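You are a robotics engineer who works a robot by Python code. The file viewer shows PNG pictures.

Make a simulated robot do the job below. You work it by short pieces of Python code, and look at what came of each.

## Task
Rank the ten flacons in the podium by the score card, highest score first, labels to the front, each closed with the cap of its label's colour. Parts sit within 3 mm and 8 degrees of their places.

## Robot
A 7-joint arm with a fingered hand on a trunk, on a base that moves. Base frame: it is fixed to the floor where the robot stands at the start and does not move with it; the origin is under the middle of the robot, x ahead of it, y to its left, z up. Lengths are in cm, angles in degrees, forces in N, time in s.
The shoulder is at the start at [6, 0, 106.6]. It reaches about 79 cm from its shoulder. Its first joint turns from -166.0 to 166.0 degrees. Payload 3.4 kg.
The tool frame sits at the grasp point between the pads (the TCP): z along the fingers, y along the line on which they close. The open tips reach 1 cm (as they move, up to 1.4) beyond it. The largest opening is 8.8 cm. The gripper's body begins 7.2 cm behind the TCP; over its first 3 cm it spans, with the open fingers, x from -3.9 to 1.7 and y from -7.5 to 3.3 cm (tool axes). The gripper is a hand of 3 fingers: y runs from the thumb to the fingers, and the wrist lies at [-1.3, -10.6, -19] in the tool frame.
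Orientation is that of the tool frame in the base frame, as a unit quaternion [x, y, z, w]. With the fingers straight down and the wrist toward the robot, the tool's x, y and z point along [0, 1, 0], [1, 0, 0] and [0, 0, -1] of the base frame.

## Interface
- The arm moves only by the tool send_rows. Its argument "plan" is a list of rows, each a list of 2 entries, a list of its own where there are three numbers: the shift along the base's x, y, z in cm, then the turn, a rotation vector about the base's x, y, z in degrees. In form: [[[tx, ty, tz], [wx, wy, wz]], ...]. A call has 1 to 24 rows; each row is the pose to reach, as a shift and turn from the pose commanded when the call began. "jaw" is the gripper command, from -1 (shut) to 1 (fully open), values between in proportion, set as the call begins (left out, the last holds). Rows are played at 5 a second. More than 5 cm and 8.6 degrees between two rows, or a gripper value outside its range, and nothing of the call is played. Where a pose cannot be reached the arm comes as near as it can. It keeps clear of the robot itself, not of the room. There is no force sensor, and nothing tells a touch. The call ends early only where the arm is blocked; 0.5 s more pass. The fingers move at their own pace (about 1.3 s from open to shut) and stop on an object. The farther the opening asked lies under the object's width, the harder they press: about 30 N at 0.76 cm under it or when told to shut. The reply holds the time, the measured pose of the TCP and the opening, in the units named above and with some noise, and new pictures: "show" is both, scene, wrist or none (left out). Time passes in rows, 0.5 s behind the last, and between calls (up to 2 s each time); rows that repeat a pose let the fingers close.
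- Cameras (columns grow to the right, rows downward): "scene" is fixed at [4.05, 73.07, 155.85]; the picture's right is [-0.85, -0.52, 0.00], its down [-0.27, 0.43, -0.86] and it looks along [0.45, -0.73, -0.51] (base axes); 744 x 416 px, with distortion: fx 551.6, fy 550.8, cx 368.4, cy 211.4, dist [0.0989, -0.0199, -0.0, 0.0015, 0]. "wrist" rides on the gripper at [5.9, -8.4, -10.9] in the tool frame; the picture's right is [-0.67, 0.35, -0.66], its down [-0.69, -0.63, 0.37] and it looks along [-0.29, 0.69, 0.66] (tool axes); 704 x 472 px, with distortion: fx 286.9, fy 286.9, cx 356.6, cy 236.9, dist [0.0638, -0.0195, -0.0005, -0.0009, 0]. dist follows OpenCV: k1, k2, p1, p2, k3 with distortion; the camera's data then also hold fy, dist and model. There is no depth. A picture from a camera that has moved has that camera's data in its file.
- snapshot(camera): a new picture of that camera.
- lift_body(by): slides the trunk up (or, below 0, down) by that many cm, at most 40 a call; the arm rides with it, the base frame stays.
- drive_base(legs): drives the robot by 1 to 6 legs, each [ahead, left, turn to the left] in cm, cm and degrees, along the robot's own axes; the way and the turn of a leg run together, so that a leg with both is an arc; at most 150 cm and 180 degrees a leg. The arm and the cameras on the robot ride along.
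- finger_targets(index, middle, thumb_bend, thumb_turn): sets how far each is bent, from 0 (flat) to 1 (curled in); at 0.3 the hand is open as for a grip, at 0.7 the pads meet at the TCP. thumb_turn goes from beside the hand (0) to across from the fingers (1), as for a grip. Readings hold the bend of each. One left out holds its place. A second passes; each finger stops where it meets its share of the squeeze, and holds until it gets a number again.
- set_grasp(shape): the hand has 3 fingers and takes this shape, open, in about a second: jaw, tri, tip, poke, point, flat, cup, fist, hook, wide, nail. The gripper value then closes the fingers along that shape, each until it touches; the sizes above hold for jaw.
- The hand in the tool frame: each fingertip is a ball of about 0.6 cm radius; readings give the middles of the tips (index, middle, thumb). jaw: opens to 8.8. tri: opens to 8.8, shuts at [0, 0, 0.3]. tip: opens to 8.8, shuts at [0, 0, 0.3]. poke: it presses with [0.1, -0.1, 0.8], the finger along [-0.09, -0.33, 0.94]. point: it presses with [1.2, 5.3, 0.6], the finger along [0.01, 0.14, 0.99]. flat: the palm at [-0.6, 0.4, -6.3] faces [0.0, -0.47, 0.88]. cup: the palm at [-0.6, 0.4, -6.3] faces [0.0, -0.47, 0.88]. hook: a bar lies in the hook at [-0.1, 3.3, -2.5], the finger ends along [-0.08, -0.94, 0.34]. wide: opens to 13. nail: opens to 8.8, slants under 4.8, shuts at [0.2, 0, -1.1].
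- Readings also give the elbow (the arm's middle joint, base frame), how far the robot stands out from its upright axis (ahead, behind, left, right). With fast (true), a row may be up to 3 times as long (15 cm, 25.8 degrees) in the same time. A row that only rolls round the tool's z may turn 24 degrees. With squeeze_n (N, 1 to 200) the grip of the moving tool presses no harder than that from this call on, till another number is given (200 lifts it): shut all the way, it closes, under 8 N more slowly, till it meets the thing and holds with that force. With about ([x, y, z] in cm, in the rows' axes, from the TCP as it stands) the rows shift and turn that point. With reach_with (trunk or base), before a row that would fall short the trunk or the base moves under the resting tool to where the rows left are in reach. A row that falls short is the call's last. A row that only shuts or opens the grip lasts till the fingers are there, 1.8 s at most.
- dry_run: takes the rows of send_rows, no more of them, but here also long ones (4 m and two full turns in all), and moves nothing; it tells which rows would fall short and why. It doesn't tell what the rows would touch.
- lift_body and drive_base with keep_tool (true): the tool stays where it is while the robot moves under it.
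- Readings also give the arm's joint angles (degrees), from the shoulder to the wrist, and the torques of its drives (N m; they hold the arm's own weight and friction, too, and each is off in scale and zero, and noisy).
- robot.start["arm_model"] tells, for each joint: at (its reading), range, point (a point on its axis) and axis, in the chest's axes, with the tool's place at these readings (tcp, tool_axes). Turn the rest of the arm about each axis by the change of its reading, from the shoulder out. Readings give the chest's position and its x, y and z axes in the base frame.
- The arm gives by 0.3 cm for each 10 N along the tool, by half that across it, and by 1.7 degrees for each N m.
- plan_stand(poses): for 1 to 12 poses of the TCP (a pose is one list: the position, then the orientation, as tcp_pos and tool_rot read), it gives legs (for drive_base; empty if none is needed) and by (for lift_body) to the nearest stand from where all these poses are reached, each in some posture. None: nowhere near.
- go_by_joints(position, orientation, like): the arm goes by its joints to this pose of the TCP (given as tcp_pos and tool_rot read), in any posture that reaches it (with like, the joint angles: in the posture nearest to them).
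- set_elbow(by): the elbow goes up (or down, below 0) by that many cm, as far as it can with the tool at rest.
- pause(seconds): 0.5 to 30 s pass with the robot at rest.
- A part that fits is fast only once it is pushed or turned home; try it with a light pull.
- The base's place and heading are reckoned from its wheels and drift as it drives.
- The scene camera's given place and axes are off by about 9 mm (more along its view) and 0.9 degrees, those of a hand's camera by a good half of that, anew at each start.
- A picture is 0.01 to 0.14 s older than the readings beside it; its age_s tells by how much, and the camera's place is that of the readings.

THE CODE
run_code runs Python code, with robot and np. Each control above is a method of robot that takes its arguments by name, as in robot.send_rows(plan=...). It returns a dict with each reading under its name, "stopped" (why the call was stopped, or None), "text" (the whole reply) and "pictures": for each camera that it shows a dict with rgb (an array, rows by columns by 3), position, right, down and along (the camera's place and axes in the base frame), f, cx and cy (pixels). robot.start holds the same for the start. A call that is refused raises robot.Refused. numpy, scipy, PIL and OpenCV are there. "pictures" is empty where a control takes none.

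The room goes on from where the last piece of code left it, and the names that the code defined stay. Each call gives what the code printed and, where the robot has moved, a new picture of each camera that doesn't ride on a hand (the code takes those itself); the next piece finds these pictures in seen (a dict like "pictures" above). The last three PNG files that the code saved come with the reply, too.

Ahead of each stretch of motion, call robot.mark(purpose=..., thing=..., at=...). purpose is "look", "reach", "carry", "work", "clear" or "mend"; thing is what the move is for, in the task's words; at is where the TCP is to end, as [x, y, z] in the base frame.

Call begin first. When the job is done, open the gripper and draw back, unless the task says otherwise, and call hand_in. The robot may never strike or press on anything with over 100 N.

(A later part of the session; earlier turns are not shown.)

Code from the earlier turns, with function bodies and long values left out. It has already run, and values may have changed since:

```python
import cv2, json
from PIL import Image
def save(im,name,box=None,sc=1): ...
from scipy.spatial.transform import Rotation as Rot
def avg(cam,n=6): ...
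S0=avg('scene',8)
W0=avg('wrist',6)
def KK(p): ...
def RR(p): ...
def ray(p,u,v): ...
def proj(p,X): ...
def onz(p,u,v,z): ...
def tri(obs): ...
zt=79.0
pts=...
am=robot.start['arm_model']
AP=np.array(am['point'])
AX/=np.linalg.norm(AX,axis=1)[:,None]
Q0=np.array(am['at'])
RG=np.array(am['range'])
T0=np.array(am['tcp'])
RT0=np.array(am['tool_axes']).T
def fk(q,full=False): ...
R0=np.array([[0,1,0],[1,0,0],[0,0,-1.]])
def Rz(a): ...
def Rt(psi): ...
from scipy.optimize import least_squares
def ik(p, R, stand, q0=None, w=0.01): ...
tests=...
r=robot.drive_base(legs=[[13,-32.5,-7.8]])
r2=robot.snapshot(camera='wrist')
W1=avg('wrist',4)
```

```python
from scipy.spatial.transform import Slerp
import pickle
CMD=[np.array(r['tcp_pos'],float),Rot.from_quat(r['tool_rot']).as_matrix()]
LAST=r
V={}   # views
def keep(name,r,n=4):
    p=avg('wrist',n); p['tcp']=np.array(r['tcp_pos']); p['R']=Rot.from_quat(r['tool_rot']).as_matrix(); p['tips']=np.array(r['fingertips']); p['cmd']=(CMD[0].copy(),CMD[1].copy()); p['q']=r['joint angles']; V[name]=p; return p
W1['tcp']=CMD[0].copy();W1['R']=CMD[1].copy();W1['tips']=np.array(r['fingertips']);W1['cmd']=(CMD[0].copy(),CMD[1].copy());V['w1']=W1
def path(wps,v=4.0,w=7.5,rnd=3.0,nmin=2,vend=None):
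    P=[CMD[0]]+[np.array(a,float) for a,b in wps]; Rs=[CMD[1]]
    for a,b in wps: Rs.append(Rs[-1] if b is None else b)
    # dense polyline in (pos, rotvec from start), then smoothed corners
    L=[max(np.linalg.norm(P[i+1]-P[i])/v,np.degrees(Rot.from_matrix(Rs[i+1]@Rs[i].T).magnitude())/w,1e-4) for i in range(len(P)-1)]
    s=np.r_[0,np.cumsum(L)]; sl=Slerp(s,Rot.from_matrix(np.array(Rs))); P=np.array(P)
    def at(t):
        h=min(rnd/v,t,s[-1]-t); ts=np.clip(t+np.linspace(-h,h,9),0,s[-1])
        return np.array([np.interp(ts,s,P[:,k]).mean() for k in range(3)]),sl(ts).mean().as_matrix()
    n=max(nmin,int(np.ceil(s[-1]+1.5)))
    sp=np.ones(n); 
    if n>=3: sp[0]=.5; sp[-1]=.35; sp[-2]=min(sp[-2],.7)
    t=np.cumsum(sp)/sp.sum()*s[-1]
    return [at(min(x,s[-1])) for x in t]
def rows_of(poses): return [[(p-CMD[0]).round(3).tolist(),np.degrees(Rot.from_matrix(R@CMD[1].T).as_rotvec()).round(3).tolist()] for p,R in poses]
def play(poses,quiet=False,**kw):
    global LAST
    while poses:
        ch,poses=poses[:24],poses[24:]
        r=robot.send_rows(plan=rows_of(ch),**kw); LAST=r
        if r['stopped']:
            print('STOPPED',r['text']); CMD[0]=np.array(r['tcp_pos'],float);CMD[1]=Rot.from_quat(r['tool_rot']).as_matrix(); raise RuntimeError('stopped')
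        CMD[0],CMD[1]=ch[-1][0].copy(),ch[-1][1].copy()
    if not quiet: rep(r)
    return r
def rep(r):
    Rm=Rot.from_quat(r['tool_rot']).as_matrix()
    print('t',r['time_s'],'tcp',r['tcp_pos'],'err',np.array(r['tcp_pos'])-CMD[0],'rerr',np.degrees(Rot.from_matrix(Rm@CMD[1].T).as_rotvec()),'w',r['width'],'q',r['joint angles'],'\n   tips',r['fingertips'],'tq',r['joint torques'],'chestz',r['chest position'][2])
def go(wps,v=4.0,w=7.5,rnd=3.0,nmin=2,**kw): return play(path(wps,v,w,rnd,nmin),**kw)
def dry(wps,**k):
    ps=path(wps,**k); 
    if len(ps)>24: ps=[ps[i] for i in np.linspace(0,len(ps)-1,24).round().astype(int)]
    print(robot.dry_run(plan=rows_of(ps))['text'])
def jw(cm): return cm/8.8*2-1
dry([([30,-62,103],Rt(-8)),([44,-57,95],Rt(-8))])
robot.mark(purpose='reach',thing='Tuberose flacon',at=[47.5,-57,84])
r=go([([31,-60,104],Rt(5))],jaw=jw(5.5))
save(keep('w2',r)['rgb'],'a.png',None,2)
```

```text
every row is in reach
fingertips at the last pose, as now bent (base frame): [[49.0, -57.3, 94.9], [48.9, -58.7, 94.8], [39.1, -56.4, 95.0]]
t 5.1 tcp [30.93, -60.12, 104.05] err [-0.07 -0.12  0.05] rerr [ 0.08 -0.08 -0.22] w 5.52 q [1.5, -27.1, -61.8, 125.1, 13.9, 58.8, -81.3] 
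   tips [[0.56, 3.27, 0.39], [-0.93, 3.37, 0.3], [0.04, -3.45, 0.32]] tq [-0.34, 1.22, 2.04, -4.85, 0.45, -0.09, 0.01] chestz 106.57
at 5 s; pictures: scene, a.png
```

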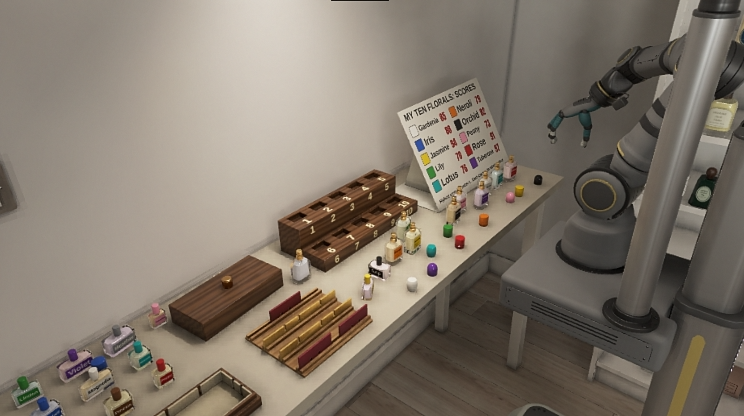

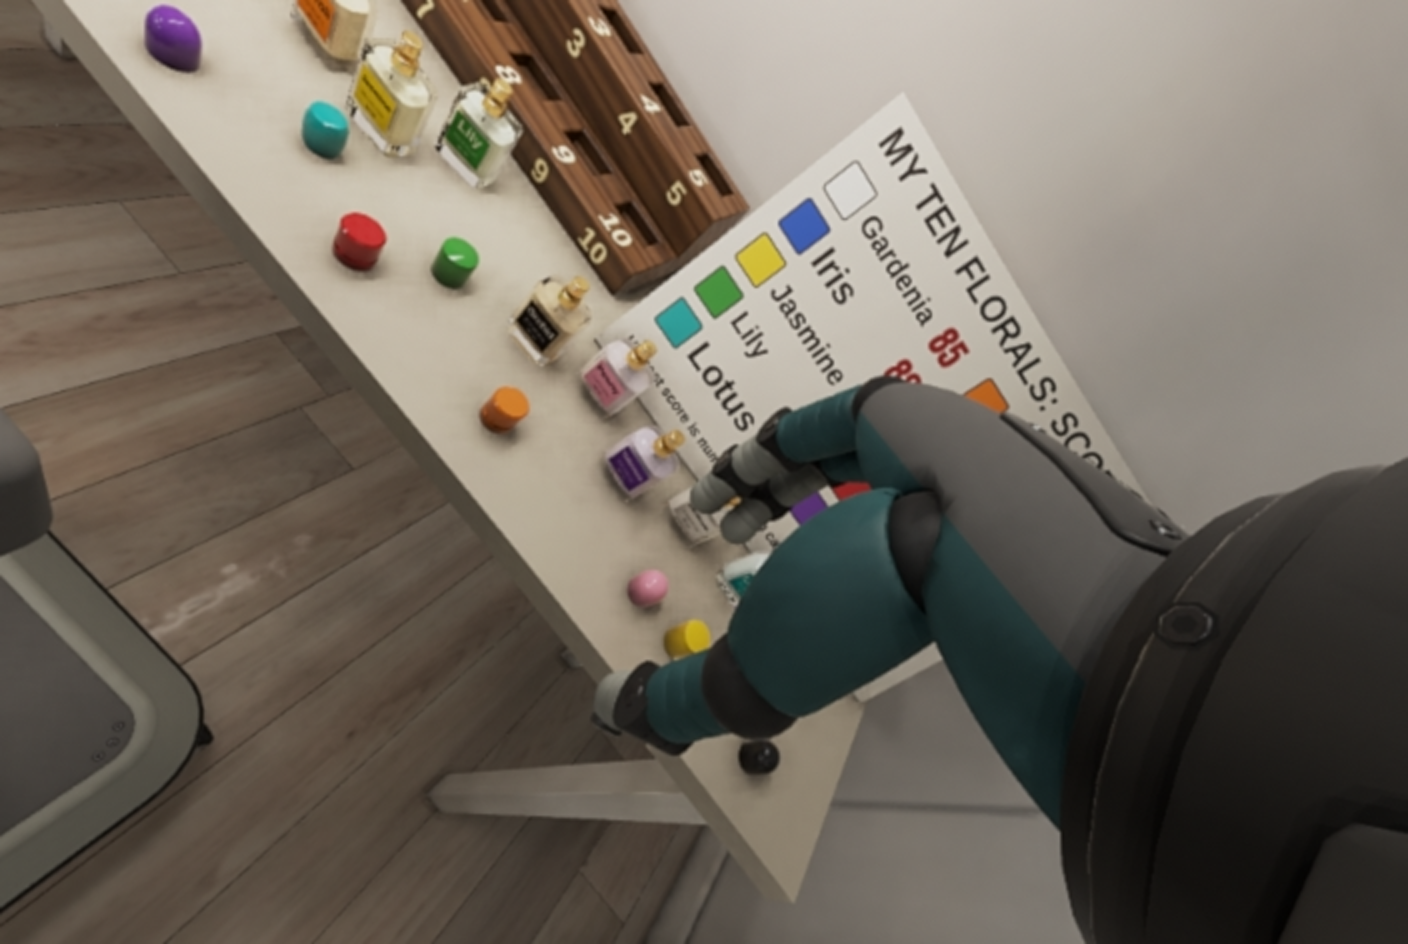

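```python
S2=avg('scene',6)
save(S2['rgb'],'a.png',(530,40,670,160),9)
for k,(a,b) in {'tub':((578,243),(668,442)),'red':((286,72),(360,241)),'green':((371,93),(455,262)),'orange':((442,219),(505,408)),'black':((694,482),(758,757))}.items():
    print(k,*tri([(V['w1'],a[0]/2,a[1]/2),(V['w2'],b[0]/2,b[1]/2)]))
r=go([([43,-57,95.5],Rt(-8))])
save(keep('w3',r)['rgb'],'b.png',None,2)
```

```text
tub [ 52.47 -60.49  85.45] [array([ 1.6, -0.3]), array([-1.9,  0.2])]
red [ 47.97 -38.32  81.41] [array([1.1, 0.8]), array([-1.1, -0.9])]
green [ 52.33 -41.79  81.81] [array([0.6, 0.3]), array([-0.5, -0.4])]
orange [ 47.31 -51.44  81.15] [array([0.5, 0.1]), array([-0.5, -0.2])]
black [ 42.87 -82.79  80.51] [array([-0.2,  0. ]), array([ 0.3, -0. ])]
t 6.8 tcp [43.07, -56.93, 95.46] err [ 0.07  0.07 -0.04] rerr [ 0.1   0.24 -0.11] w 5.52 q [-22.2, -8.7, -68.1, 135.2, 41.2, 27.9, -80.5] 
   tips [[0.56, 3.27, 0.39], [-0.93, 3.37, 0.3], [0.04, -3.45, 0.32]] tq [-0.11, -1.29, 1.2, -4.26, 0.28, -0.09, 0.05] chestz 106.66
at 7 s; pictures: scene, a.png, b.png
```

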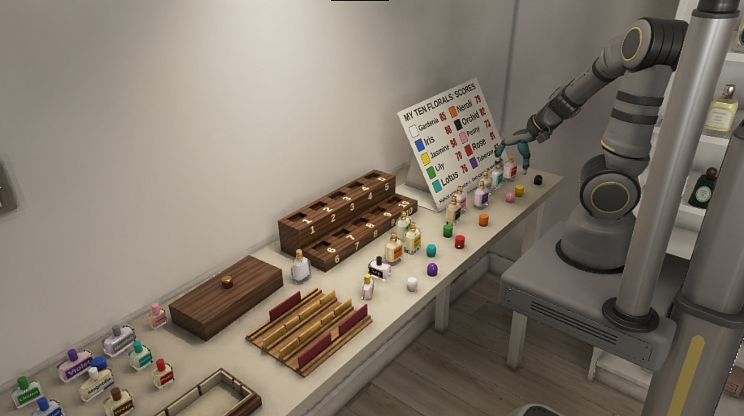

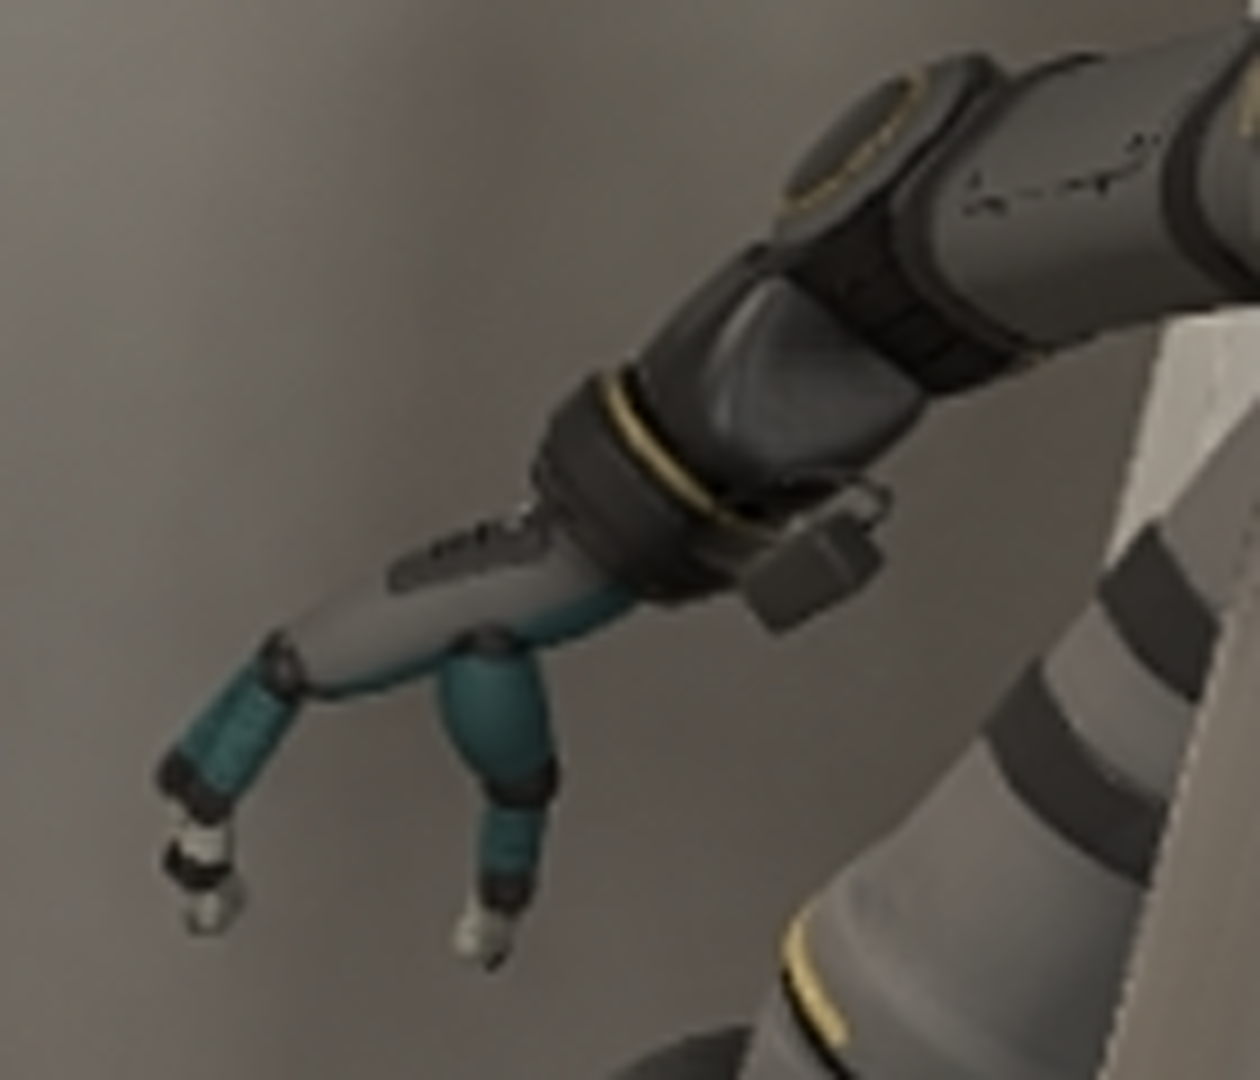

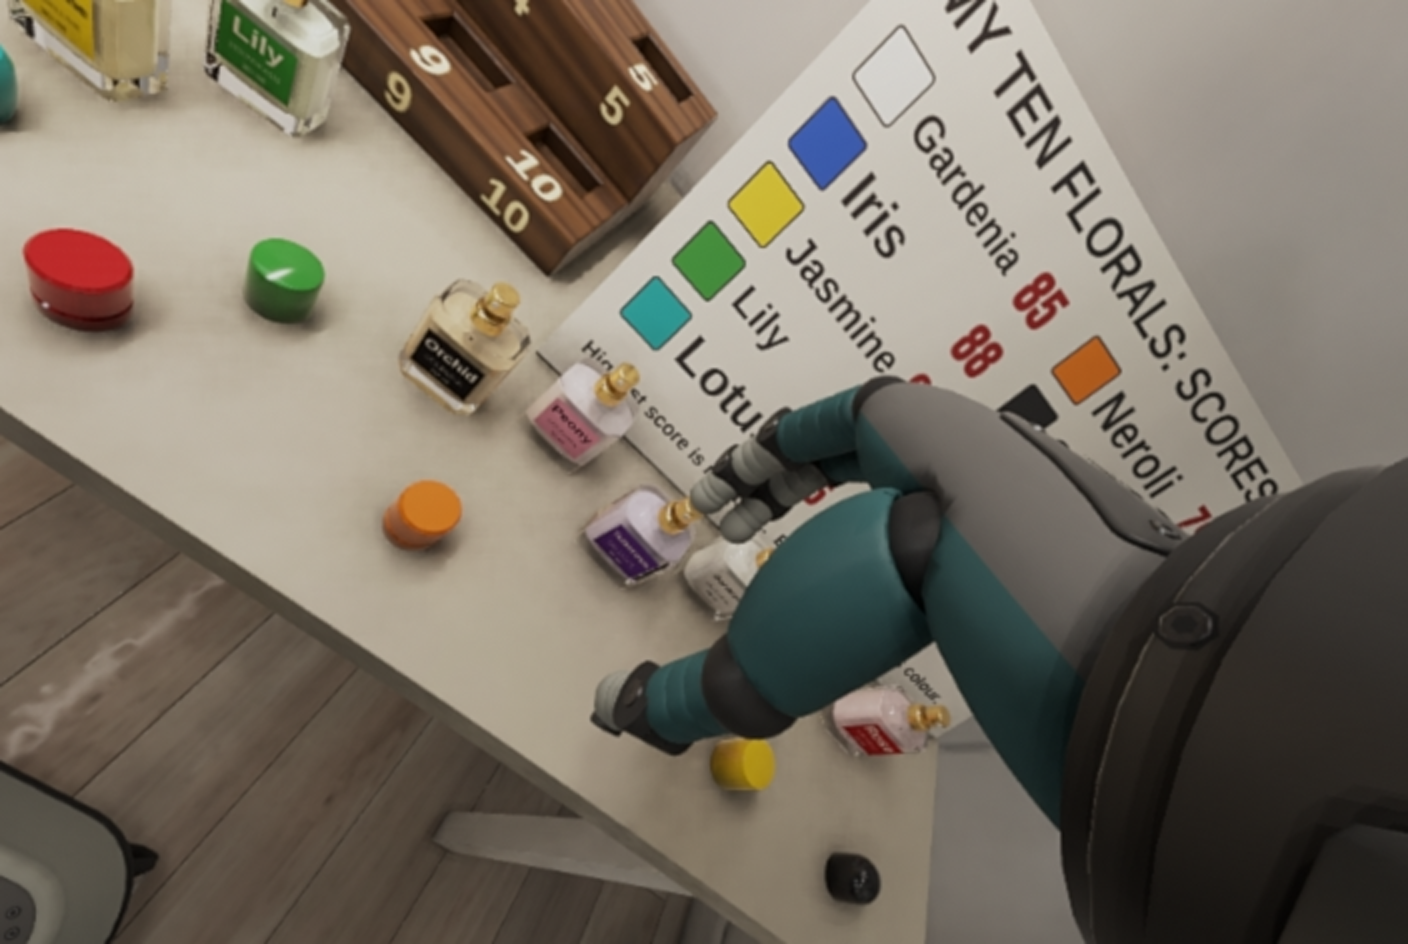

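```python
W0['tcp']=np.array(robot.start['tcp_pos']);W0['R']=Rot.from_quat(robot.start['tool_rot']).as_matrix();W0['tips']=np.array(robot.start['fingertips']);V['w0']=W0
np.set_printoptions(precision=3,suppress=True,linewidth=160)
for k,p in V.items():
    print(k,p['R'].T@(p['position']-p['tcp']),(RR(p)@p['R']).ravel())
    if 'cmd' in p: print('   cmd',p['cmd'][1].T@(p['position']-p['cmd'][0]),(RR(p)@p['cmd'][1]).ravel())
def zoom(p,name,box,sc=6,marks=None,lines=None,grid=10,gam=1.0):
    im=p['rgb'] if isinstance(p,dict) else p
    x0,y0,x1,y1=[int(b) for b in box]; x0=max(x0,0);y0=max(y0,0)
    c=cv2.resize(im[y0:y1,x0:x1],None,fx=sc,fy=sc,interpolation=cv2.INTER_CUBIC)
    if gam!=1: c=(255*(c/255.)**gam).astype(np.uint8)
    c=np.ascontiguousarray(c)
    T=lambda u:((np.array(u,float)-[x0,y0]+.5)*sc-.5)
    if grid:
        for x in range((x0//grid+1)*grid,x1,grid):
            a=int(T((x,0))[0]); cv2.line(c,(a,0),(a,8),(255,255,0),1); cv2.putText(c,str(x),(a-12,20),0,.4,(255,255,0),1)
        for y in range((y0//grid+1)*grid,y1,grid):
            a=int(T((0,y))[1]); cv2.line(c,(0,a),(8,a),(255,255,0),1); cv2.putText(c,str(y),(10,a+4),0,.4,(255,255,0),1)
    for l in (lines or []):
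        col=(0,255,0)
        if isinstance(l,tuple): l,col=l
        cv2.polylines(c,[np.round(T(l)*16).astype(np.int32)],False,col,1,cv2.LINE_AA,4)
    for m in (marks if marks is not None else []):
        cv2.drawMarker(c,tuple(np.round(T(m)).astype(int)),(255,0,255),cv2.MARKER_CROSS,9,1)
    if name: Image.fromarray(c).save(name)
    return c
def circ(c,r,n=(0,0,1),m=40):
    n=np.array(n,float);n/=np.linalg.norm(n);a=np.cross(n,[1,0,0] if abs(n[0])<.9 else [0,1,0]);a/=np.linalg.norm(a);b=np.cross(n,a)
    t=np.linspace(0,2*np.pi,m);return np.array(c)+r*(np.cos(t)[:,None]*a+np.sin(t)[:,None]*b)
def tiplines(p,rad=.6):
    return [proj(p,circ(X,rad,X-p['position'])) for X in p['tcp']+p['tips']@p['R'].T]
zoom(V['w3'],'a.png',(270,200,410,390),7,lines=tiplines(V['w3']))
zoom(V['w1'],'b.png',(260,200,410,420),6,lines=tiplines(V['w1']))
S3=avg('scene',6)
```

```text
w1 [  5.966  -8.435 -11.15 ] [-0.669  0.348 -0.657 -0.686 -0.628  0.366 -0.286  0.696  0.659]
   cmd [  5.966  -8.435 -11.15 ] [-0.669  0.348 -0.657 -0.686 -0.628  0.366 -0.286  0.696  0.659]
w2 [  5.896  -8.272 -10.984] [-0.667  0.352 -0.657 -0.688 -0.628  0.363 -0.285  0.694  0.661]
   cmd [  5.799  -8.346 -11.03 ] [-0.669  0.348 -0.656 -0.685 -0.63   0.365 -0.287  0.694  0.66 ]
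w3 [  5.882  -8.471 -11.017] [-0.669  0.347 -0.657 -0.686 -0.629  0.366 -0.287  0.695  0.659]
   cmd [  5.966  -8.352 -11.02 ] [-0.67   0.349 -0.655 -0.684 -0.632  0.364 -0.287  0.692  0.662]
w0 [  5.826  -8.286 -10.96 ] [-0.672  0.348 -0.654 -0.684 -0.63   0.367 -0.284  0.694  0.661]
at 7 s; pictures: a.png, b.png
```

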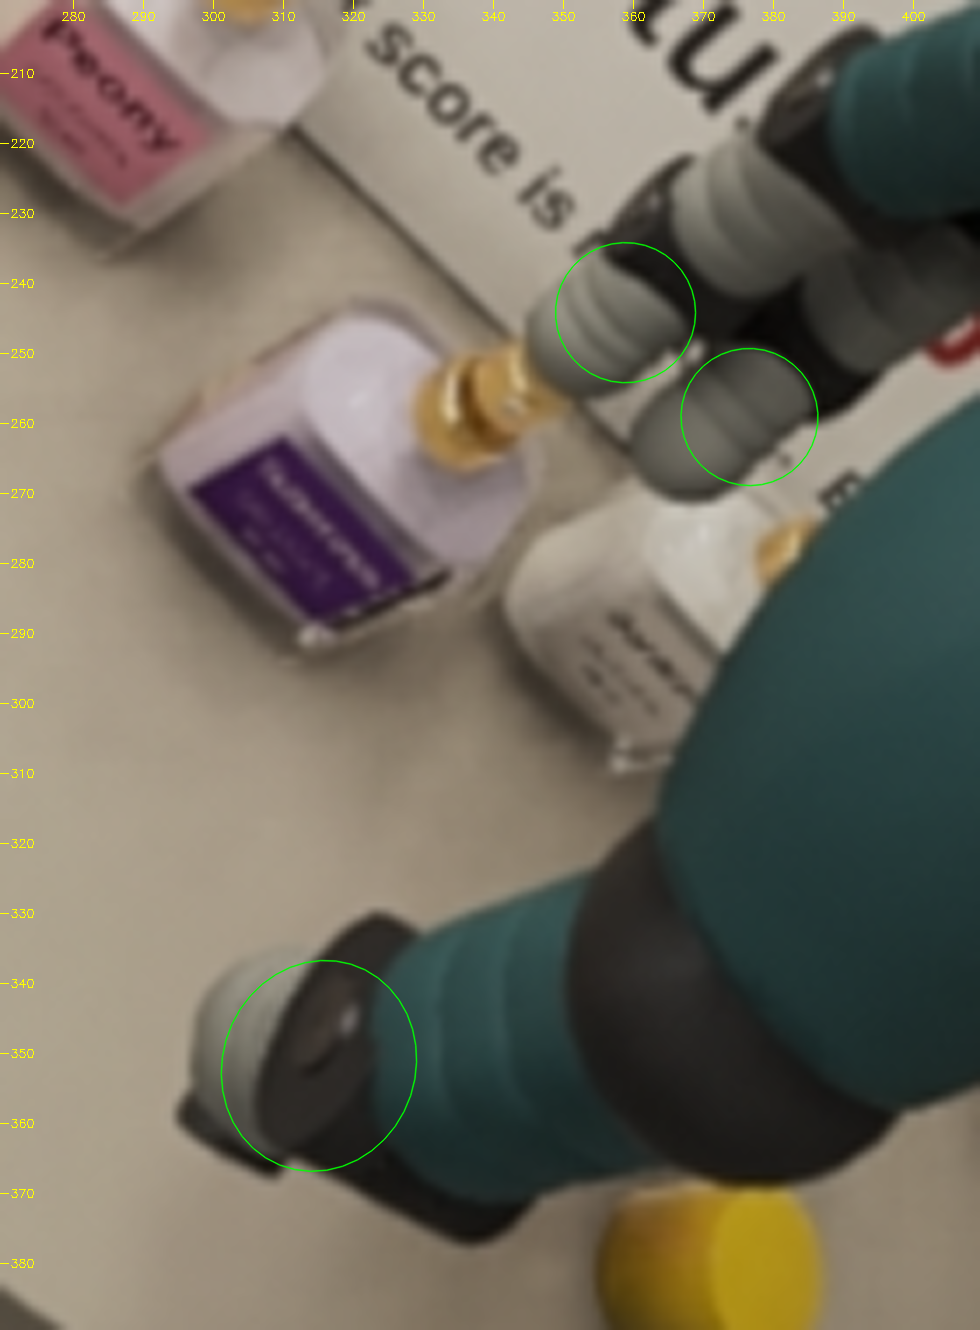

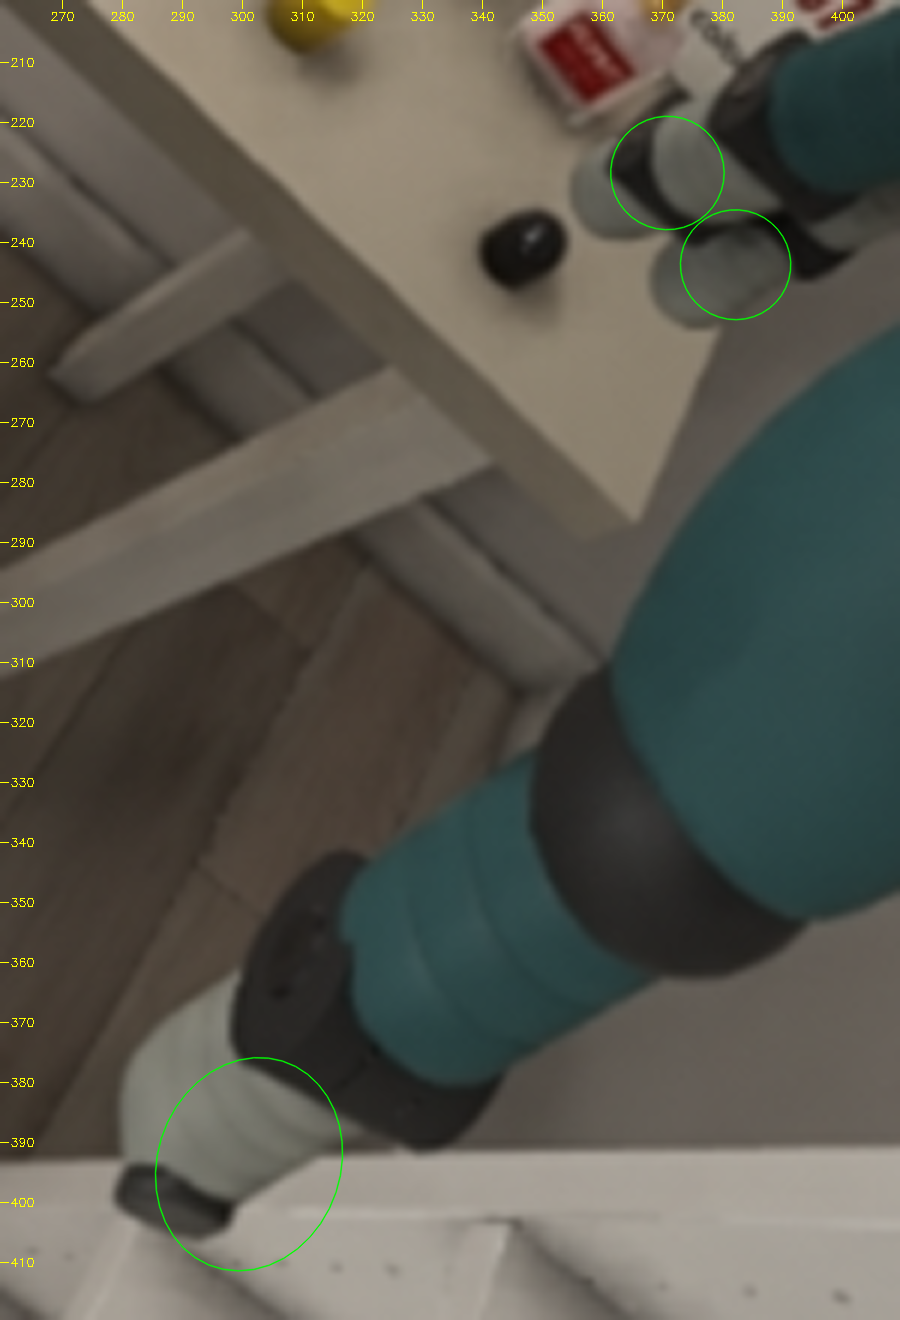

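```python
def sample(p,X,shape):
    uv=proj(p,X.reshape(-1,3)).reshape(shape+(2,)).astype(np.float32)
    return cv2.remap(p['rgb'],uv[...,0],uv[...,1],cv2.INTER_CUBIC,borderValue=(0,0,0)),uv
def ortho(p,o,a,b,ra,rb,res=0.05):
    A=np.arange(ra[0],ra[1],res);B=np.arange(rb[0],rb[1],res)
    X=np.array(o)+A[None,:,None]*np.array(a)+B[:,None,None]*np.array(b)
    return sample(p,X,X.shape[:2])
def T2(**k): return tri([(V[n],u/2,v/2) for n,(u,v) in k.items()])
sq={'blue':T2(w1=(669,37),w2=(804,225),w3=(827,142)),'teal':T2(w1=(577,142),w2=(678,322),w3=(656,313)),'orange':T2(w1=(836,186),w3=(1086,369)),'green':T2(w1=(606,109),w2=(719,291),w3=(709,261)),'yellow':T2(w1=(637,74),w2=(761,259),w3=(766,204))}
for k,v in sq.items(): print(k,*v)
print('pod low front right bottom',*T2(w1=(524,129),w2=(617,293),w3=(551,275)))
print('pod up back right top',*T2(w2=(749,208),w3=(717,113)))
print('table corner',*T2(w1=(730,573),w2=(794,902)))
co=sq['teal'][0]; cb=sq['teal'][0]-sq['blue'][0]; cb/=np.linalg.norm(cb); ca=sq['orange'][0]-sq['teal'][0]; ca-=cb*(ca@cb); ca/=np.linalg.norm(ca); print(ca,cb)
ims=[ortho(V[n],co,ca,cb,(-4,34),(-26,8),.08)[0] for n in ('w0','w1','w2','w3')]+[ortho(S0,co,ca,cb,(-4,34),(-26,8),.08)[0]]
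ims.append(ims[0]*0)
Image.fromarray(np.vstack([np.hstack(ims[:3]),np.hstack(ims[3:])])).save('a.png')
```

```text
blue [ 68.142 -55.355  96.985] [array([-0.4,  1. ]), array([-0.,  0.]), array([ 1. , -1.8])]
teal [ 61.554 -54.579  86.765] [array([-0.3,  0.2]), array([ 0.1, -0.1]), array([ 0.5, -0.1])]
orange [ 68.257 -75.325 100.392] [array([-0.7,  1. ]), array([ 1.6, -1.4])]
green [ 63.595 -54.845  90.198] [array([-0.1,  0.3]), array([-0.4,  0.1]), array([ 0.9, -0.7])]
yellow [ 65.851 -55.118  93.576] [array([-0.2,  0.6]), array([-0.3,  0.1]), array([ 1.1, -1.2])]
pod low front right bottom [ 64.559 -49.382  81.398] [array([-1.7, -0.3]), array([0.4, 0.6]), array([ 2.2, -0.6])]
pod up back right top [ 79.129 -50.832  89.216] [array([-0.1,  0.2]), array([ 0.1, -0.3])]
table corner [ 37.537 -91.228  79.26 ] [array([ 0.3, -0.1]), array([-0.4,  0. ])]
[-0.109 -0.994 -0.006] [-0.541  0.064 -0.839]
at 7 s; pictures: a.png
```

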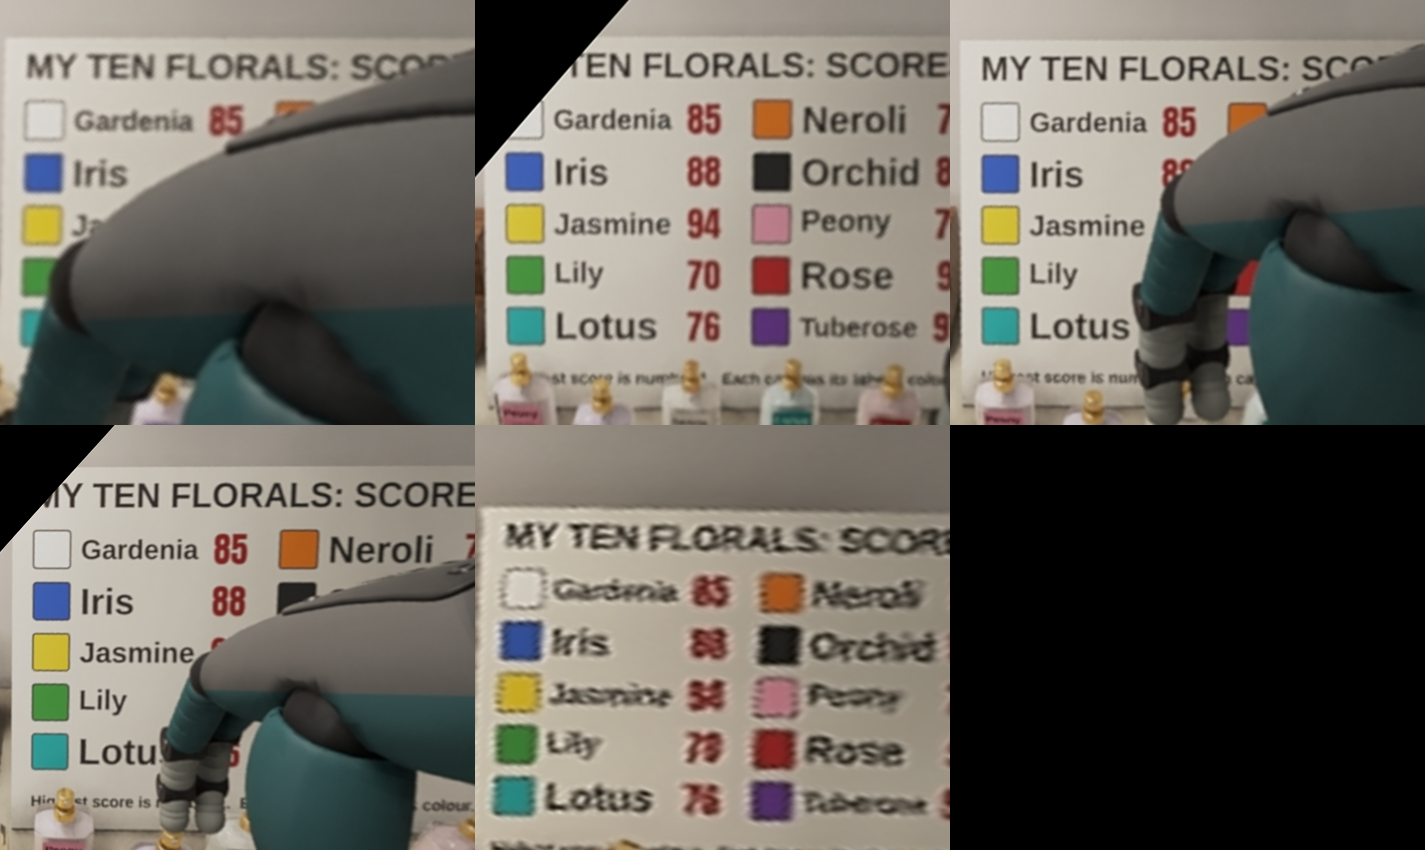

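```python
V['s']=S0
for k,v in {'10top':T2(w1=(506,63),w2=(616,230),w3=(535,176)),'10front':T2(w1=(488,80),w2=(592,246),w3=(505,205)),'5top':T2(w2=(698,178),w3=(644,77)),'5front':T2(w1=(555,24),w2=(675,194),w3=(614,105)),'9top':T2(w2=(564,154),w3=(430,60)),'9front':T2(w1=(426,10),w2=(540,171),w3=(398,94)),
 '6top':T2(w0=(649,134),s=(662,500)),'3top':T2(w0=(775,196),w2=(600,26))}.items(): print(k,*v)
yaw=-6.5;U=Rz(yaw)[:,0];Vv=Rz(yaw)[:,1];Z=np.array([0,0,1.])
o=np.array([64.6,-49.4,0])
ims=[]
for n in ('w0','w2','w3','s'):
    ims.append(np.vstack([ortho(V[n],o+Z*88.9,-Vv,-U,(-42,2),(-16,-6),.07)[0],ortho(V[n],o+Z*83.9,-Vv,-U,(-42,2),(-8,1),.07)[0]]))
Image.fromarray(np.vstack([np.hstack(ims[:2]),np.hstack(ims[2:])])).save('a.png')
```

```text
10top [ 65.442 -45.607  84.888] [array([0.4, 0. ]), array([-0.3, -0.1]), array([-0.1,  0.1])]
10front [ 63.999 -45.309  83.067] [array([0.4, 0.1]), array([ 0.1, -0.3]), array([-0.7,  0.3])]
5top [ 73.089 -46.504  89.753] [array([-0.1,  0.4]), array([ 0.1, -0.7])]
5front [ 70.636 -46.337  88.482] [array([-0.3,  0.3]), array([ 0.1, -0.2]), array([ 0.5, -0.2])]
9top [ 59.846 -41.182  89.431] [array([0.4, 0.2]), array([-0.8, -0.2])]
9front [ 64.938 -38.465  83.003] [array([1.1, 0.6]), array([-0. ,  0.3]), array([-2. , -1.5])]
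6top [ 69.497 -15.326  82.715] [array([-6.6,  3.2]), array([-1.6, -7.1])]
3top [ 78.04  -31.25   88.487] [array([-0.3,  0.4]), array([ 0.4, -0.6])]
at 7 s; pictures: a.png
```

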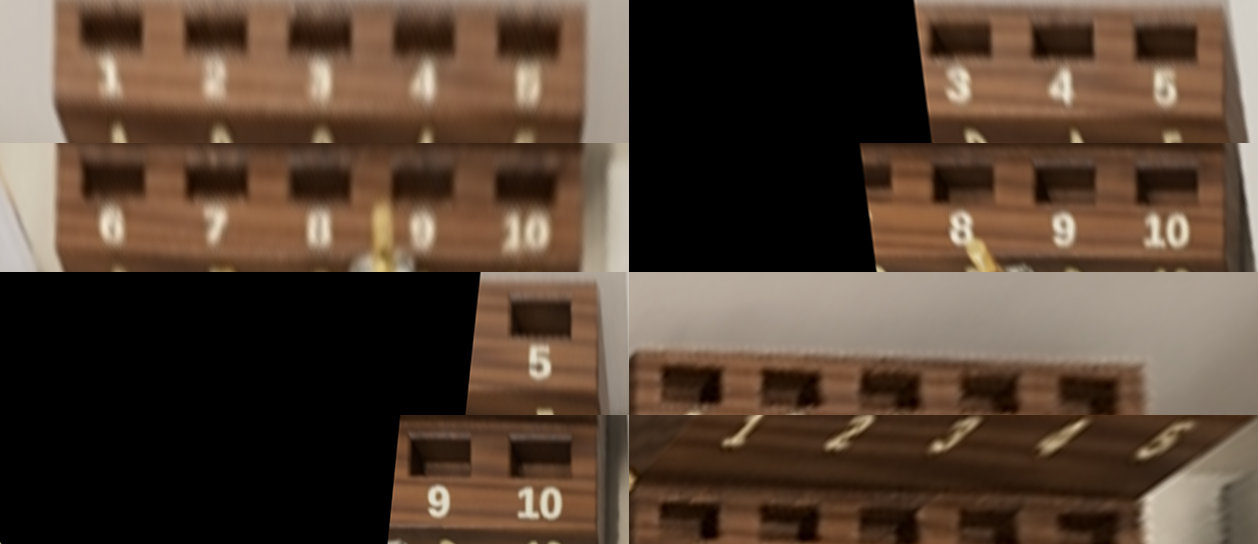

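```python
from scipy.sparse import lil_matrix
MP=np.array([5.89,-8.37,-10.95])
MR=np.mean([RR(V[k])@V[k]['R'] for k in ('w0','w1','w2','w3')],0); MR=Rot.from_matrix(MR).as_matrix()  # cam <- tool
CAL={'he':np.zeros(6),'view':{},'stand':{}}
for k in V: V[k]['stand']=0 if k=='w0' else 1
def rv(x): return Rot.from_rotvec(np.radians(x)).as_matrix()
def toolpose(p):   # tool pose from the camera's data (nominal mount)
    Rt_=Rot.from_matrix(RR(p).T@MR).as_matrix(); return p['position']-Rt_@MP,Rt_
def campose(n,he,dv,ds):
    p=V[n]
    if n=='s':
        return p['position']+dv[:3],RR(p)@rv(dv[3:]).T
    if 'tp0' not in p:
        a,Ra=toolpose(p); p['tp0']=(a,Ra)
    t,Rt_=p['tp0']; t=t+dv[:3];Rt_=rv(dv[3:])@Rt_
    if p['stand']!=1:
        B=Rz(ds[2]); c=np.array([20,0,0.]); t=B@(t-c)+c+[ds[0],ds[1],0]; Rt_=B@Rt_
    return t+Rt_@(MP+he[:3]),MR@rv(he[3:]).T@Rt_.T
def C(n):
    p=dict(V[n]); pos,Rc=campose(n,CAL['he'],CAL['view'].get(n,np.zeros(6)),CAL['stand'].get(p.get('stand'),np.zeros(3)))
    p['position']=pos;p['right'],p['down'],p['along']=Rc; return p
def fproj(p,pos,Rc,X):
    c=(X-pos)@Rc.T; x=c[:,0]/c[:,2];y=c[:,1]/c[:,2];r2=x*x+y*y;k1,k2,p1,p2,k3=p['dist']
    g=1+k1*r2+k2*r2*r2
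    return np.c_[(x*g+2*p1*x*y+p2*(r2+2*x*x))*p['f']+p['cx'],(y*g+p1*(r2+2*y*y)+2*p2*x*y)*p['fy']+p['cy']]
def proj(p,X): return fproj(p,p['position'],RR(p),np.atleast_2d(X).astype(float))
F={}  # features
def addF(name,X,a,b,h,ref):
    F[name]=dict(X=np.array(X,float),a=np.array(a),b=np.array(b),h=h,ref=ref,obs={ref:proj(C(ref),X)[0]})
def track(f,n,m=1.0,thr=.85,res=.05,Cs=None):
    pr=Cs[f['ref']] if Cs else C(f['ref']); pn=Cs[n] if Cs else C(n); h=f['h']
    o,d=ray(pr,*f['obs'][f['ref']]); nn=np.cross(f['a'],f['b']); X=o+d*((f['X']-o)@nn)/(d@nn)
    if ((X-pn['position'])@pn['along'])<3: return None
    dv=X-pn['position']
    if abs(dv@nn)/np.linalg.norm(dv)<.15 or (dv@nn)*(d@nn)<0: return None
    u=proj(pn,X)[0]; H,W=pn['rgb'].shape[:2]
    if dv@pn['along']/np.linalg.norm(dv)<.5 or not(8<u[0]<W-8 and 8<u[1]<H-8): return None
    A,_=ortho(pr,X,f['a'],f['b'],(-h,h),(-h,h),res); B,_=ortho(pn,X,f['a'],f['b'],(-h-m,h+m),(-h-m,h+m),res)
    A=cv2.GaussianBlur(A.astype(np.float32),(0,0),2);B=cv2.GaussianBlur(B.astype(np.float32),(0,0),2)
    M=cv2.matchTemplate(B,A,cv2.TM_CCOEFF_NORMED); _,mx,_,(i,j)=cv2.minMaxLoc(M)
    if mx<thr or i in(0,M.shape[1]-1) or j in(0,M.shape[0]-1): return None
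    di=.5*(M[j,i-1]-M[j,i+1])/(M[j,i-1]-2*M[j,i]+M[j,i+1]);dj=.5*(M[j-1,i]-M[j+1,i])/(M[j-1,i]-2*M[j,i]+M[j+1,i])
    return proj(pn,X+f['a']*((i+di)*res-m)+f['b']*((j+dj)*res-m))[0]
def trackall(views,m=1.0,thr=.88):
    Cs={n:C(n) for n in V}
    for k,f in F.items():
        if f['h'] is None: continue
        for n in views:
            if n==f['ref']: continue
            u=track(f,n,m,thr if n!='s' else thr-.1,Cs=Cs)
            if u is None: f['obs'].pop(n,None)
            else: f['obs'][n]=u
TIPOBS=[]
def BA(sp=.05,sr=.1,show=True,spx=.3):
    fs=[k for k,f in F.items() if len(f['obs'])>=2]; vs=sorted({n for k in fs for n in F[k]['obs']}); st=sorted({V[n]['stand'] for n in vs if n!='s'}-{1})
    x0=np.r_[CAL['he'],np.concatenate([CAL['view'].get(n,np.zeros(6)) for n in vs]),np.concatenate([CAL['stand'].get(s,np.zeros(3)) for s in st]+[[]]),np.concatenate([F[k]['X'] for k in fs])]
    iv=6;is_=iv+6*len(vs);ip=is_+3*len(st)
    idx={n:np.array([i for i,k in enumerate(fs) if n in F[k]['obs']]) for n in vs}; ob={n:np.array([F[fs[i]]['obs'][n] for i in idx[n]]) for n in vs}
    sg={n:np.array([F[fs[i]].get('sig',spx) for i in idx[n]])[:,None]*(1.5 if n=='s' else 1) for n in vs}
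    def res(x,det=False):
        X=x[ip:].reshape(-1,3);out=[];D={}
        for j,n in enumerate(vs):
            s=V[n].get('stand'); ds=x[is_+3*st.index(s):][:3] if s in st else np.zeros(3)
            pos,Rc=campose(n,x[:6],x[iv+6*j:iv+6*j+6],ds); e=fproj(V[n],pos,Rc,X[idx[n]])-ob[n]; D[n]=e; e=e/sg[n]
            out.append((np.sign(e)*np.sqrt(8*np.log1p(e*e/8))).ravel())
            out.append(x[iv+6*j:iv+6*j+6]/([1.5]*3+[1.5]*3 if n=='s' else [sp]*3+[sr]*3))
        out.append(x[:6]/([.35]*3+[.4]*3)); out.append(x[is_:ip]/1.5)
        if TIPOBS:
            e=fproj(V['w1'],MP+x[:3],MR@rv(x[3:6]).T,np.array([t[0] for t in TIPOBS]))-np.array([t[1] for t in TIPOBS]); D['tips']=e
            out.append((e/np.array([t[2] for t in TIPOBS])[:,None]).ravel())
        return D if det else np.concatenate(out)
    r_=least_squares(res,x0,method='lm' ,max_nfev=20*len(x0)) ; x=r_.x
    CAL['he']=x[:6]
    for j,n in enumerate(vs): CAL['view'][n]=x[iv+6*j:iv+6*j+6]
    for j,s in enumerate(st): CAL['stand'][s]=x[is_+3*j:is_+3*j+3]
    for i,k in enumerate(fs): F[k]['X']=x[ip+3*i:ip+3*i+3]
    cov=np.linalg.inv(r_.jac.T@r_.jac); D=res(x,True)
    print('he',x[:6],'+-',np.sqrt(np.diag(cov))[:6],'stand',CAL['stand'],'cost',r_.cost)
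    for n in vs:
        e=np.linalg.norm(D[n],axis=1)
        if show: print(n,len(e),'med %.2f'%np.median(e),CAL['view'][n],[(fs[i],round(v,1)) for i,v in zip(idx[n],e) if v>1.2])
        for i,v in zip(idx[n],e):
            if v>2.5 and F[fs[i]]['h'] is not None and n!=F[fs[i]]['ref']: F[fs[i]]['obs'].pop(n)
    if TIPOBS: print('tips',D['tips'].round(1).tolist())
# card features (ortho pixel coordinates of the w1 panel)
def cardpt(px,py): return co+ca*(-4+px*.08)+cb*(-26+py*.08)
for nm,(px,py,ref) in {'blue':(50,173,'w1'),'yel':(50,224,'w1'),'grn':(50,275,'w1'),'teal':(50,326,'w1'),'iris':(105,173,'w1'),'jas':(105,224,'w1'),'lily':(105,274,'w1'),'lot':(105,326,'w1'),'85':(229,120,'w1'),'88':(229,173,'w1'),'org':(297,120,'w1'),'ner':(360,120,'w1'),'ten':(125,67,'w1'),'flo':(205,67,'w1'),'als':(310,67,'w1'),'sco':(385,67,'w1'),'gar':(110,121,'w1'),'wht':(50,122,'w2'),'my':(52,68,'w2'),'70':(229,275,'w1'),'76':(229,326,'w1'),'blk':(297,173,'w1'),'pnk':(297,224,'w1'),'red':(297,275,'w1'),'prp':(297,326,'w1'),'rose':(370,275,'w1'),'orch':(380,173,'w1')}.items():
    addF('c_'+nm,cardpt(px,py),ca,cb,1.9,ref)
# podium features
def podpt(px,py,top):
    return o+Z*(88.9 if top else 83.9)-Vv*(-42+px*.07)-U*((-16+py*.07) if top else (-8+(py-143)*.07))
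for nm,(px,py,ref) in {'t1':(110,76,'w0'),'t2':(215,78,'w0'),'t3':(330,86,'w2'),'t4':(433,86,'w2'),'t5':(536,88,'w2'),'t6':(111,227,'w0'),'t7':(215,228,'w0'),'t8':(318,230,'w0'),'t9':(434,229,'w2'),'t10':(537,230,'w2')}.items():
    addF(nm,podpt(px,py,py<143),-Vv,-U,1.6,ref)
def onplane(p,u,v,X,n):
    o_,d=ray(p,u,v); return o_+d*((np.array(X)-o_)@n)/(d@n)
for nm,(u,v,ref,X) in {'f10':(592,246,'w2',[64,-45.3,83]),'f9':(540,171,'w2',[64,-45.3,83]),'f6':(632,147,'w0',[64.3,-45.3,83]),'f5':(675,194,'w2',[71.3,-46.3,88]),'f4':(627,122,'w2',[71.3,-46.3,88]),'f3':(576,44,'w2',[71.3,-46.3,88]),'f2':(725,158,'w0',[71.3,-46.3,88]),'f1':(689,106,'w0',[71.3,-46.3,88])}.items():
    addF(nm,onplane(C(ref),u/2,v/2,X,U),-Vv,-Z,1.3,ref)
trackall(['w0','w1','w2','w3'],1.5)
BA()
trackall(['w0','w1','w2','w3'],.8)
BA()
for k,f in F.items():
    if k[0]!='c':print(k,f['X'],list(f['obs']))
```

```text
he [ 0.205 -0.047 -0.001  0.411 -0.255  0.497] +- [0.269 0.276 0.35  0.165 0.208 0.214] stand {0: array([-0.04 , -0.124,  0.207])} cost 3.9435188473820033
w0 15 med 0.03 [-0.    -0.    -0.006 -0.004  0.029  0.001] []
w1 19 med 0.03 [ 0.009 -0.013 -0.011  0.01   0.017 -0.075] []
w2 22 med 0.04 [-0.019 -0.003  0.007  0.034 -0.025 -0.049] []
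w3 23 med 0.02 [ 0.011  0.016  0.01  -0.053  0.014  0.09 ] []
he [ 0.211 -0.045 -0.001  0.418 -0.256  0.489] +- [0.269 0.276 0.35  0.165 0.208 0.214] stand {0: array([-0.045, -0.141,  0.218])} cost 4.029151771112373
w0 15 med 0.02 [-0.    -0.    -0.006 -0.005  0.029  0.001] []
w1 19 med 0.03 [ 0.009 -0.013 -0.011  0.009  0.014 -0.076] []
w2 22 med 0.04 [-0.02  -0.003  0.007  0.033 -0.026 -0.049] []
w3 23 med 0.03 [ 0.011  0.016  0.009 -0.05   0.018  0.092] []
t1 [ 79.094 -16.529  88.9  ] ['w0']
t2 [ 78.123 -23.816  88.9  ] ['w0']
t3 [ 77.822 -31.68   87.871] ['w2', 'w0']
t4 [ 76.898 -38.999  87.914] ['w2', 'w0']
t5 [ 75.908 -46.297  87.936] ['w2', 'w0', 'w3']
t6 [ 70.581 -15.63   83.9  ] ['w0']
t7 [ 69.688 -22.855  83.9  ] ['w0']
t8 [ 68.732 -30.003  83.9  ] ['w0']
t9 [ 69.245 -37.913  82.517] ['w2', 'w0', 'w3']
t10 [ 68.284 -45.281  82.534] ['w2', 'w0', 'w1', 'w3']
f10 [ 66.441 -45.085  80.659] ['w2', 'w0', 'w1', 'w3']
f9 [ 67.481 -37.782  80.679] ['w2', 'w3']
f6 [ 67.663 -15.785  82.778] ['w0']
f5 [ 74.17  -46.114  86.047] ['w2', 'w0', 'w1', 'w3']
f4 [ 72.083 -39.425  88.114] ['w2']
f3 [ 72.867 -32.55   88.214] ['w2']
f2 [ 73.866 -23.782  88.198] ['w0']
f1 [ 74.66  -16.811  88.229] ['w0']
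at 7 s; pictures: none, as the robot has not moved
```

```python
for ks,ref,n in [(['t1','t2'],'t4',Z),(['t6','t7','t8'],'t9',Z),(['f6'],'f9',Rz(-7.5)[:,0]),(['f1','f2','f3','f4'],'f5',Rz(-7.5)[:,0])]:
    for k in ks: F[k]['X']=onplane(C(F[k]['ref']),*F[k]['obs'][F[k]['ref']],F[ref]['X'],n)
man={'c_blue':(419.8,145.3),'c_teal':(437,186),'c_org':(452.7,111.6),'c_prp':(473.6,163),'t6':(331.3,250),'t1':(307.2,221.3),'f5':(387.2,186.7),'f6':(337,258.5)}
Xs=np.array([F[k]['X'] for k in man]);us=np.array(list(man.values()))
def rs(x):
    pos,Rc=campose('s',None,x,None); return np.r_[(fproj(S0,pos,Rc,Xs)-us).ravel(),x/1.0]
CAL['view']['s']=least_squares(rs,np.zeros(6)).x; print(CAL['view']['s'],rs(CAL['view']['s']))
trackall(['w0','w1','w2','w3','s'],1.0);BA()
trackall(['w0','w1','w2','w3','s'],.7);BA()
for k,f in F.items():
    if k[0]!='c':print(k,f['X'],list(f['obs']))
def Cp(p,stand=1):
    V['_']=p; p['stand']=stand; c=C('_'); del V['_']; return c
def Cs_(p):
    c=C('s'); c['rgb']=p['rgb']; return c
def tl(p,c,rad=.6):
    t,R=p['tp0']; return [proj(c,circ(X,rad,X-c['position'])) for X in t+p['tips']@R.T]
a=zoom(C('w3'),None,(280,215,400,385),6,lines=tl(V['w3'],C('w3')))
b=zoom(C('w1'),None,(270,210,400,420),5,lines=tl(V['w1'],C('w1')))
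Image.fromarray(np.hstack([a,b[:a.shape[0]]])).save('a.png')
zoom(S2,'b.png',(540,110,600,160),14,lines=tl(V['w2'],C('s')))
```

```text
[ 0.512  1.016  0.331 -0.691 -0.973  0.26 ] [ 0.198  0.599 -0.854  0.643  0.291  0.929  1.406 -2.289  0.27   0.171 -0.102 -0.665 -0.831  0.053 -0.492  0.452  0.512  1.016  0.331 -0.691 -0.973  0.26 ]
he [ 0.177 -0.047 -0.033  0.452 -0.196  0.459] +- [0.26  0.271 0.344 0.157 0.194 0.198] stand {0: array([ 0.041, -0.199,  0.21 ])} cost 5.292445229003759
s 37 med 0.04 [ 0.369  0.417 -0.597 -0.645 -1.443  0.186] []
w0 25 med 0.02 [ 0.    -0.    -0.004 -0.021  0.023  0.001] []
w1 21 med 0.02 [ 0.009 -0.014 -0.012  0.018  0.015 -0.09 ] []
w2 24 med 0.04 [-0.019 -0.001  0.008  0.044 -0.031 -0.053] []
w3 23 med 0.03 [ 0.009  0.015  0.009 -0.047  0.029  0.112] []
he [ 0.176 -0.046 -0.033  0.452 -0.196  0.46 ] +- [0.26  0.271 0.344 0.157 0.194 0.198] stand {0: array([ 0.045, -0.196,  0.208])} cost 5.27376199329751
s 37 med 0.04 [ 0.358  0.417 -0.586 -0.641 -1.443  0.19 ] []
w0 25 med 0.02 [ 0.    -0.    -0.004 -0.022  0.024  0.001] []
w1 21 med 0.02 [ 0.009 -0.014 -0.012  0.019  0.015 -0.09 ] []
w2 24 med 0.04 [-0.019 -0.001  0.008  0.044 -0.031 -0.053] []
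w3 23 med 0.03 [ 0.009  0.015  0.009 -0.047  0.028  0.112] []
t1 [ 79.65  -16.999  87.949] ['w0', 's']
t2 [ 78.71  -24.339  87.961] ['w0', 's']
t3 [ 77.685 -31.705  87.952] ['w2', 'w0', 's']
t4 [ 76.781 -39.005  87.98 ] ['w2', 'w0', 's']
t5 [ 75.79  -46.289  87.993] ['w2', 'w0', 'w3', 's']
t6 [ 71.843 -15.928  82.556] ['w0', 's']
t7 [ 70.951 -23.285  82.561] ['w0', 's']
t8 [ 69.995 -30.575  82.574] ['w0', 's']
t9 [ 69.132 -37.922  82.602] ['w2', 'w0', 'w3', 's']
t10 [ 68.168 -45.275  82.617] ['w2', 'w0', 'w1', 'w3', 's']
f10 [ 66.336 -45.077  80.742] ['w2', 'w0', 'w1', 'w3']
f9 [ 67.342 -37.8    80.79 ] ['w2', 'w3', 's']
f6 [ 70.22  -15.823  80.674] ['w0', 's']
f5 [ 74.051 -46.105  86.112] ['w2', 'w0', 'w1', 'w3', 's']
f4 [ 74.985 -38.879  86.099] ['w2', 'w0', 's']
f3 [ 75.968 -31.556  86.126] ['w2', 'w0', 's']
f2 [ 76.932 -24.126  86.177] ['w0', 's']
f1 [ 77.941 -16.839  86.111] ['w0', 's']
at 7 s; pictures: a.png, b.png
```

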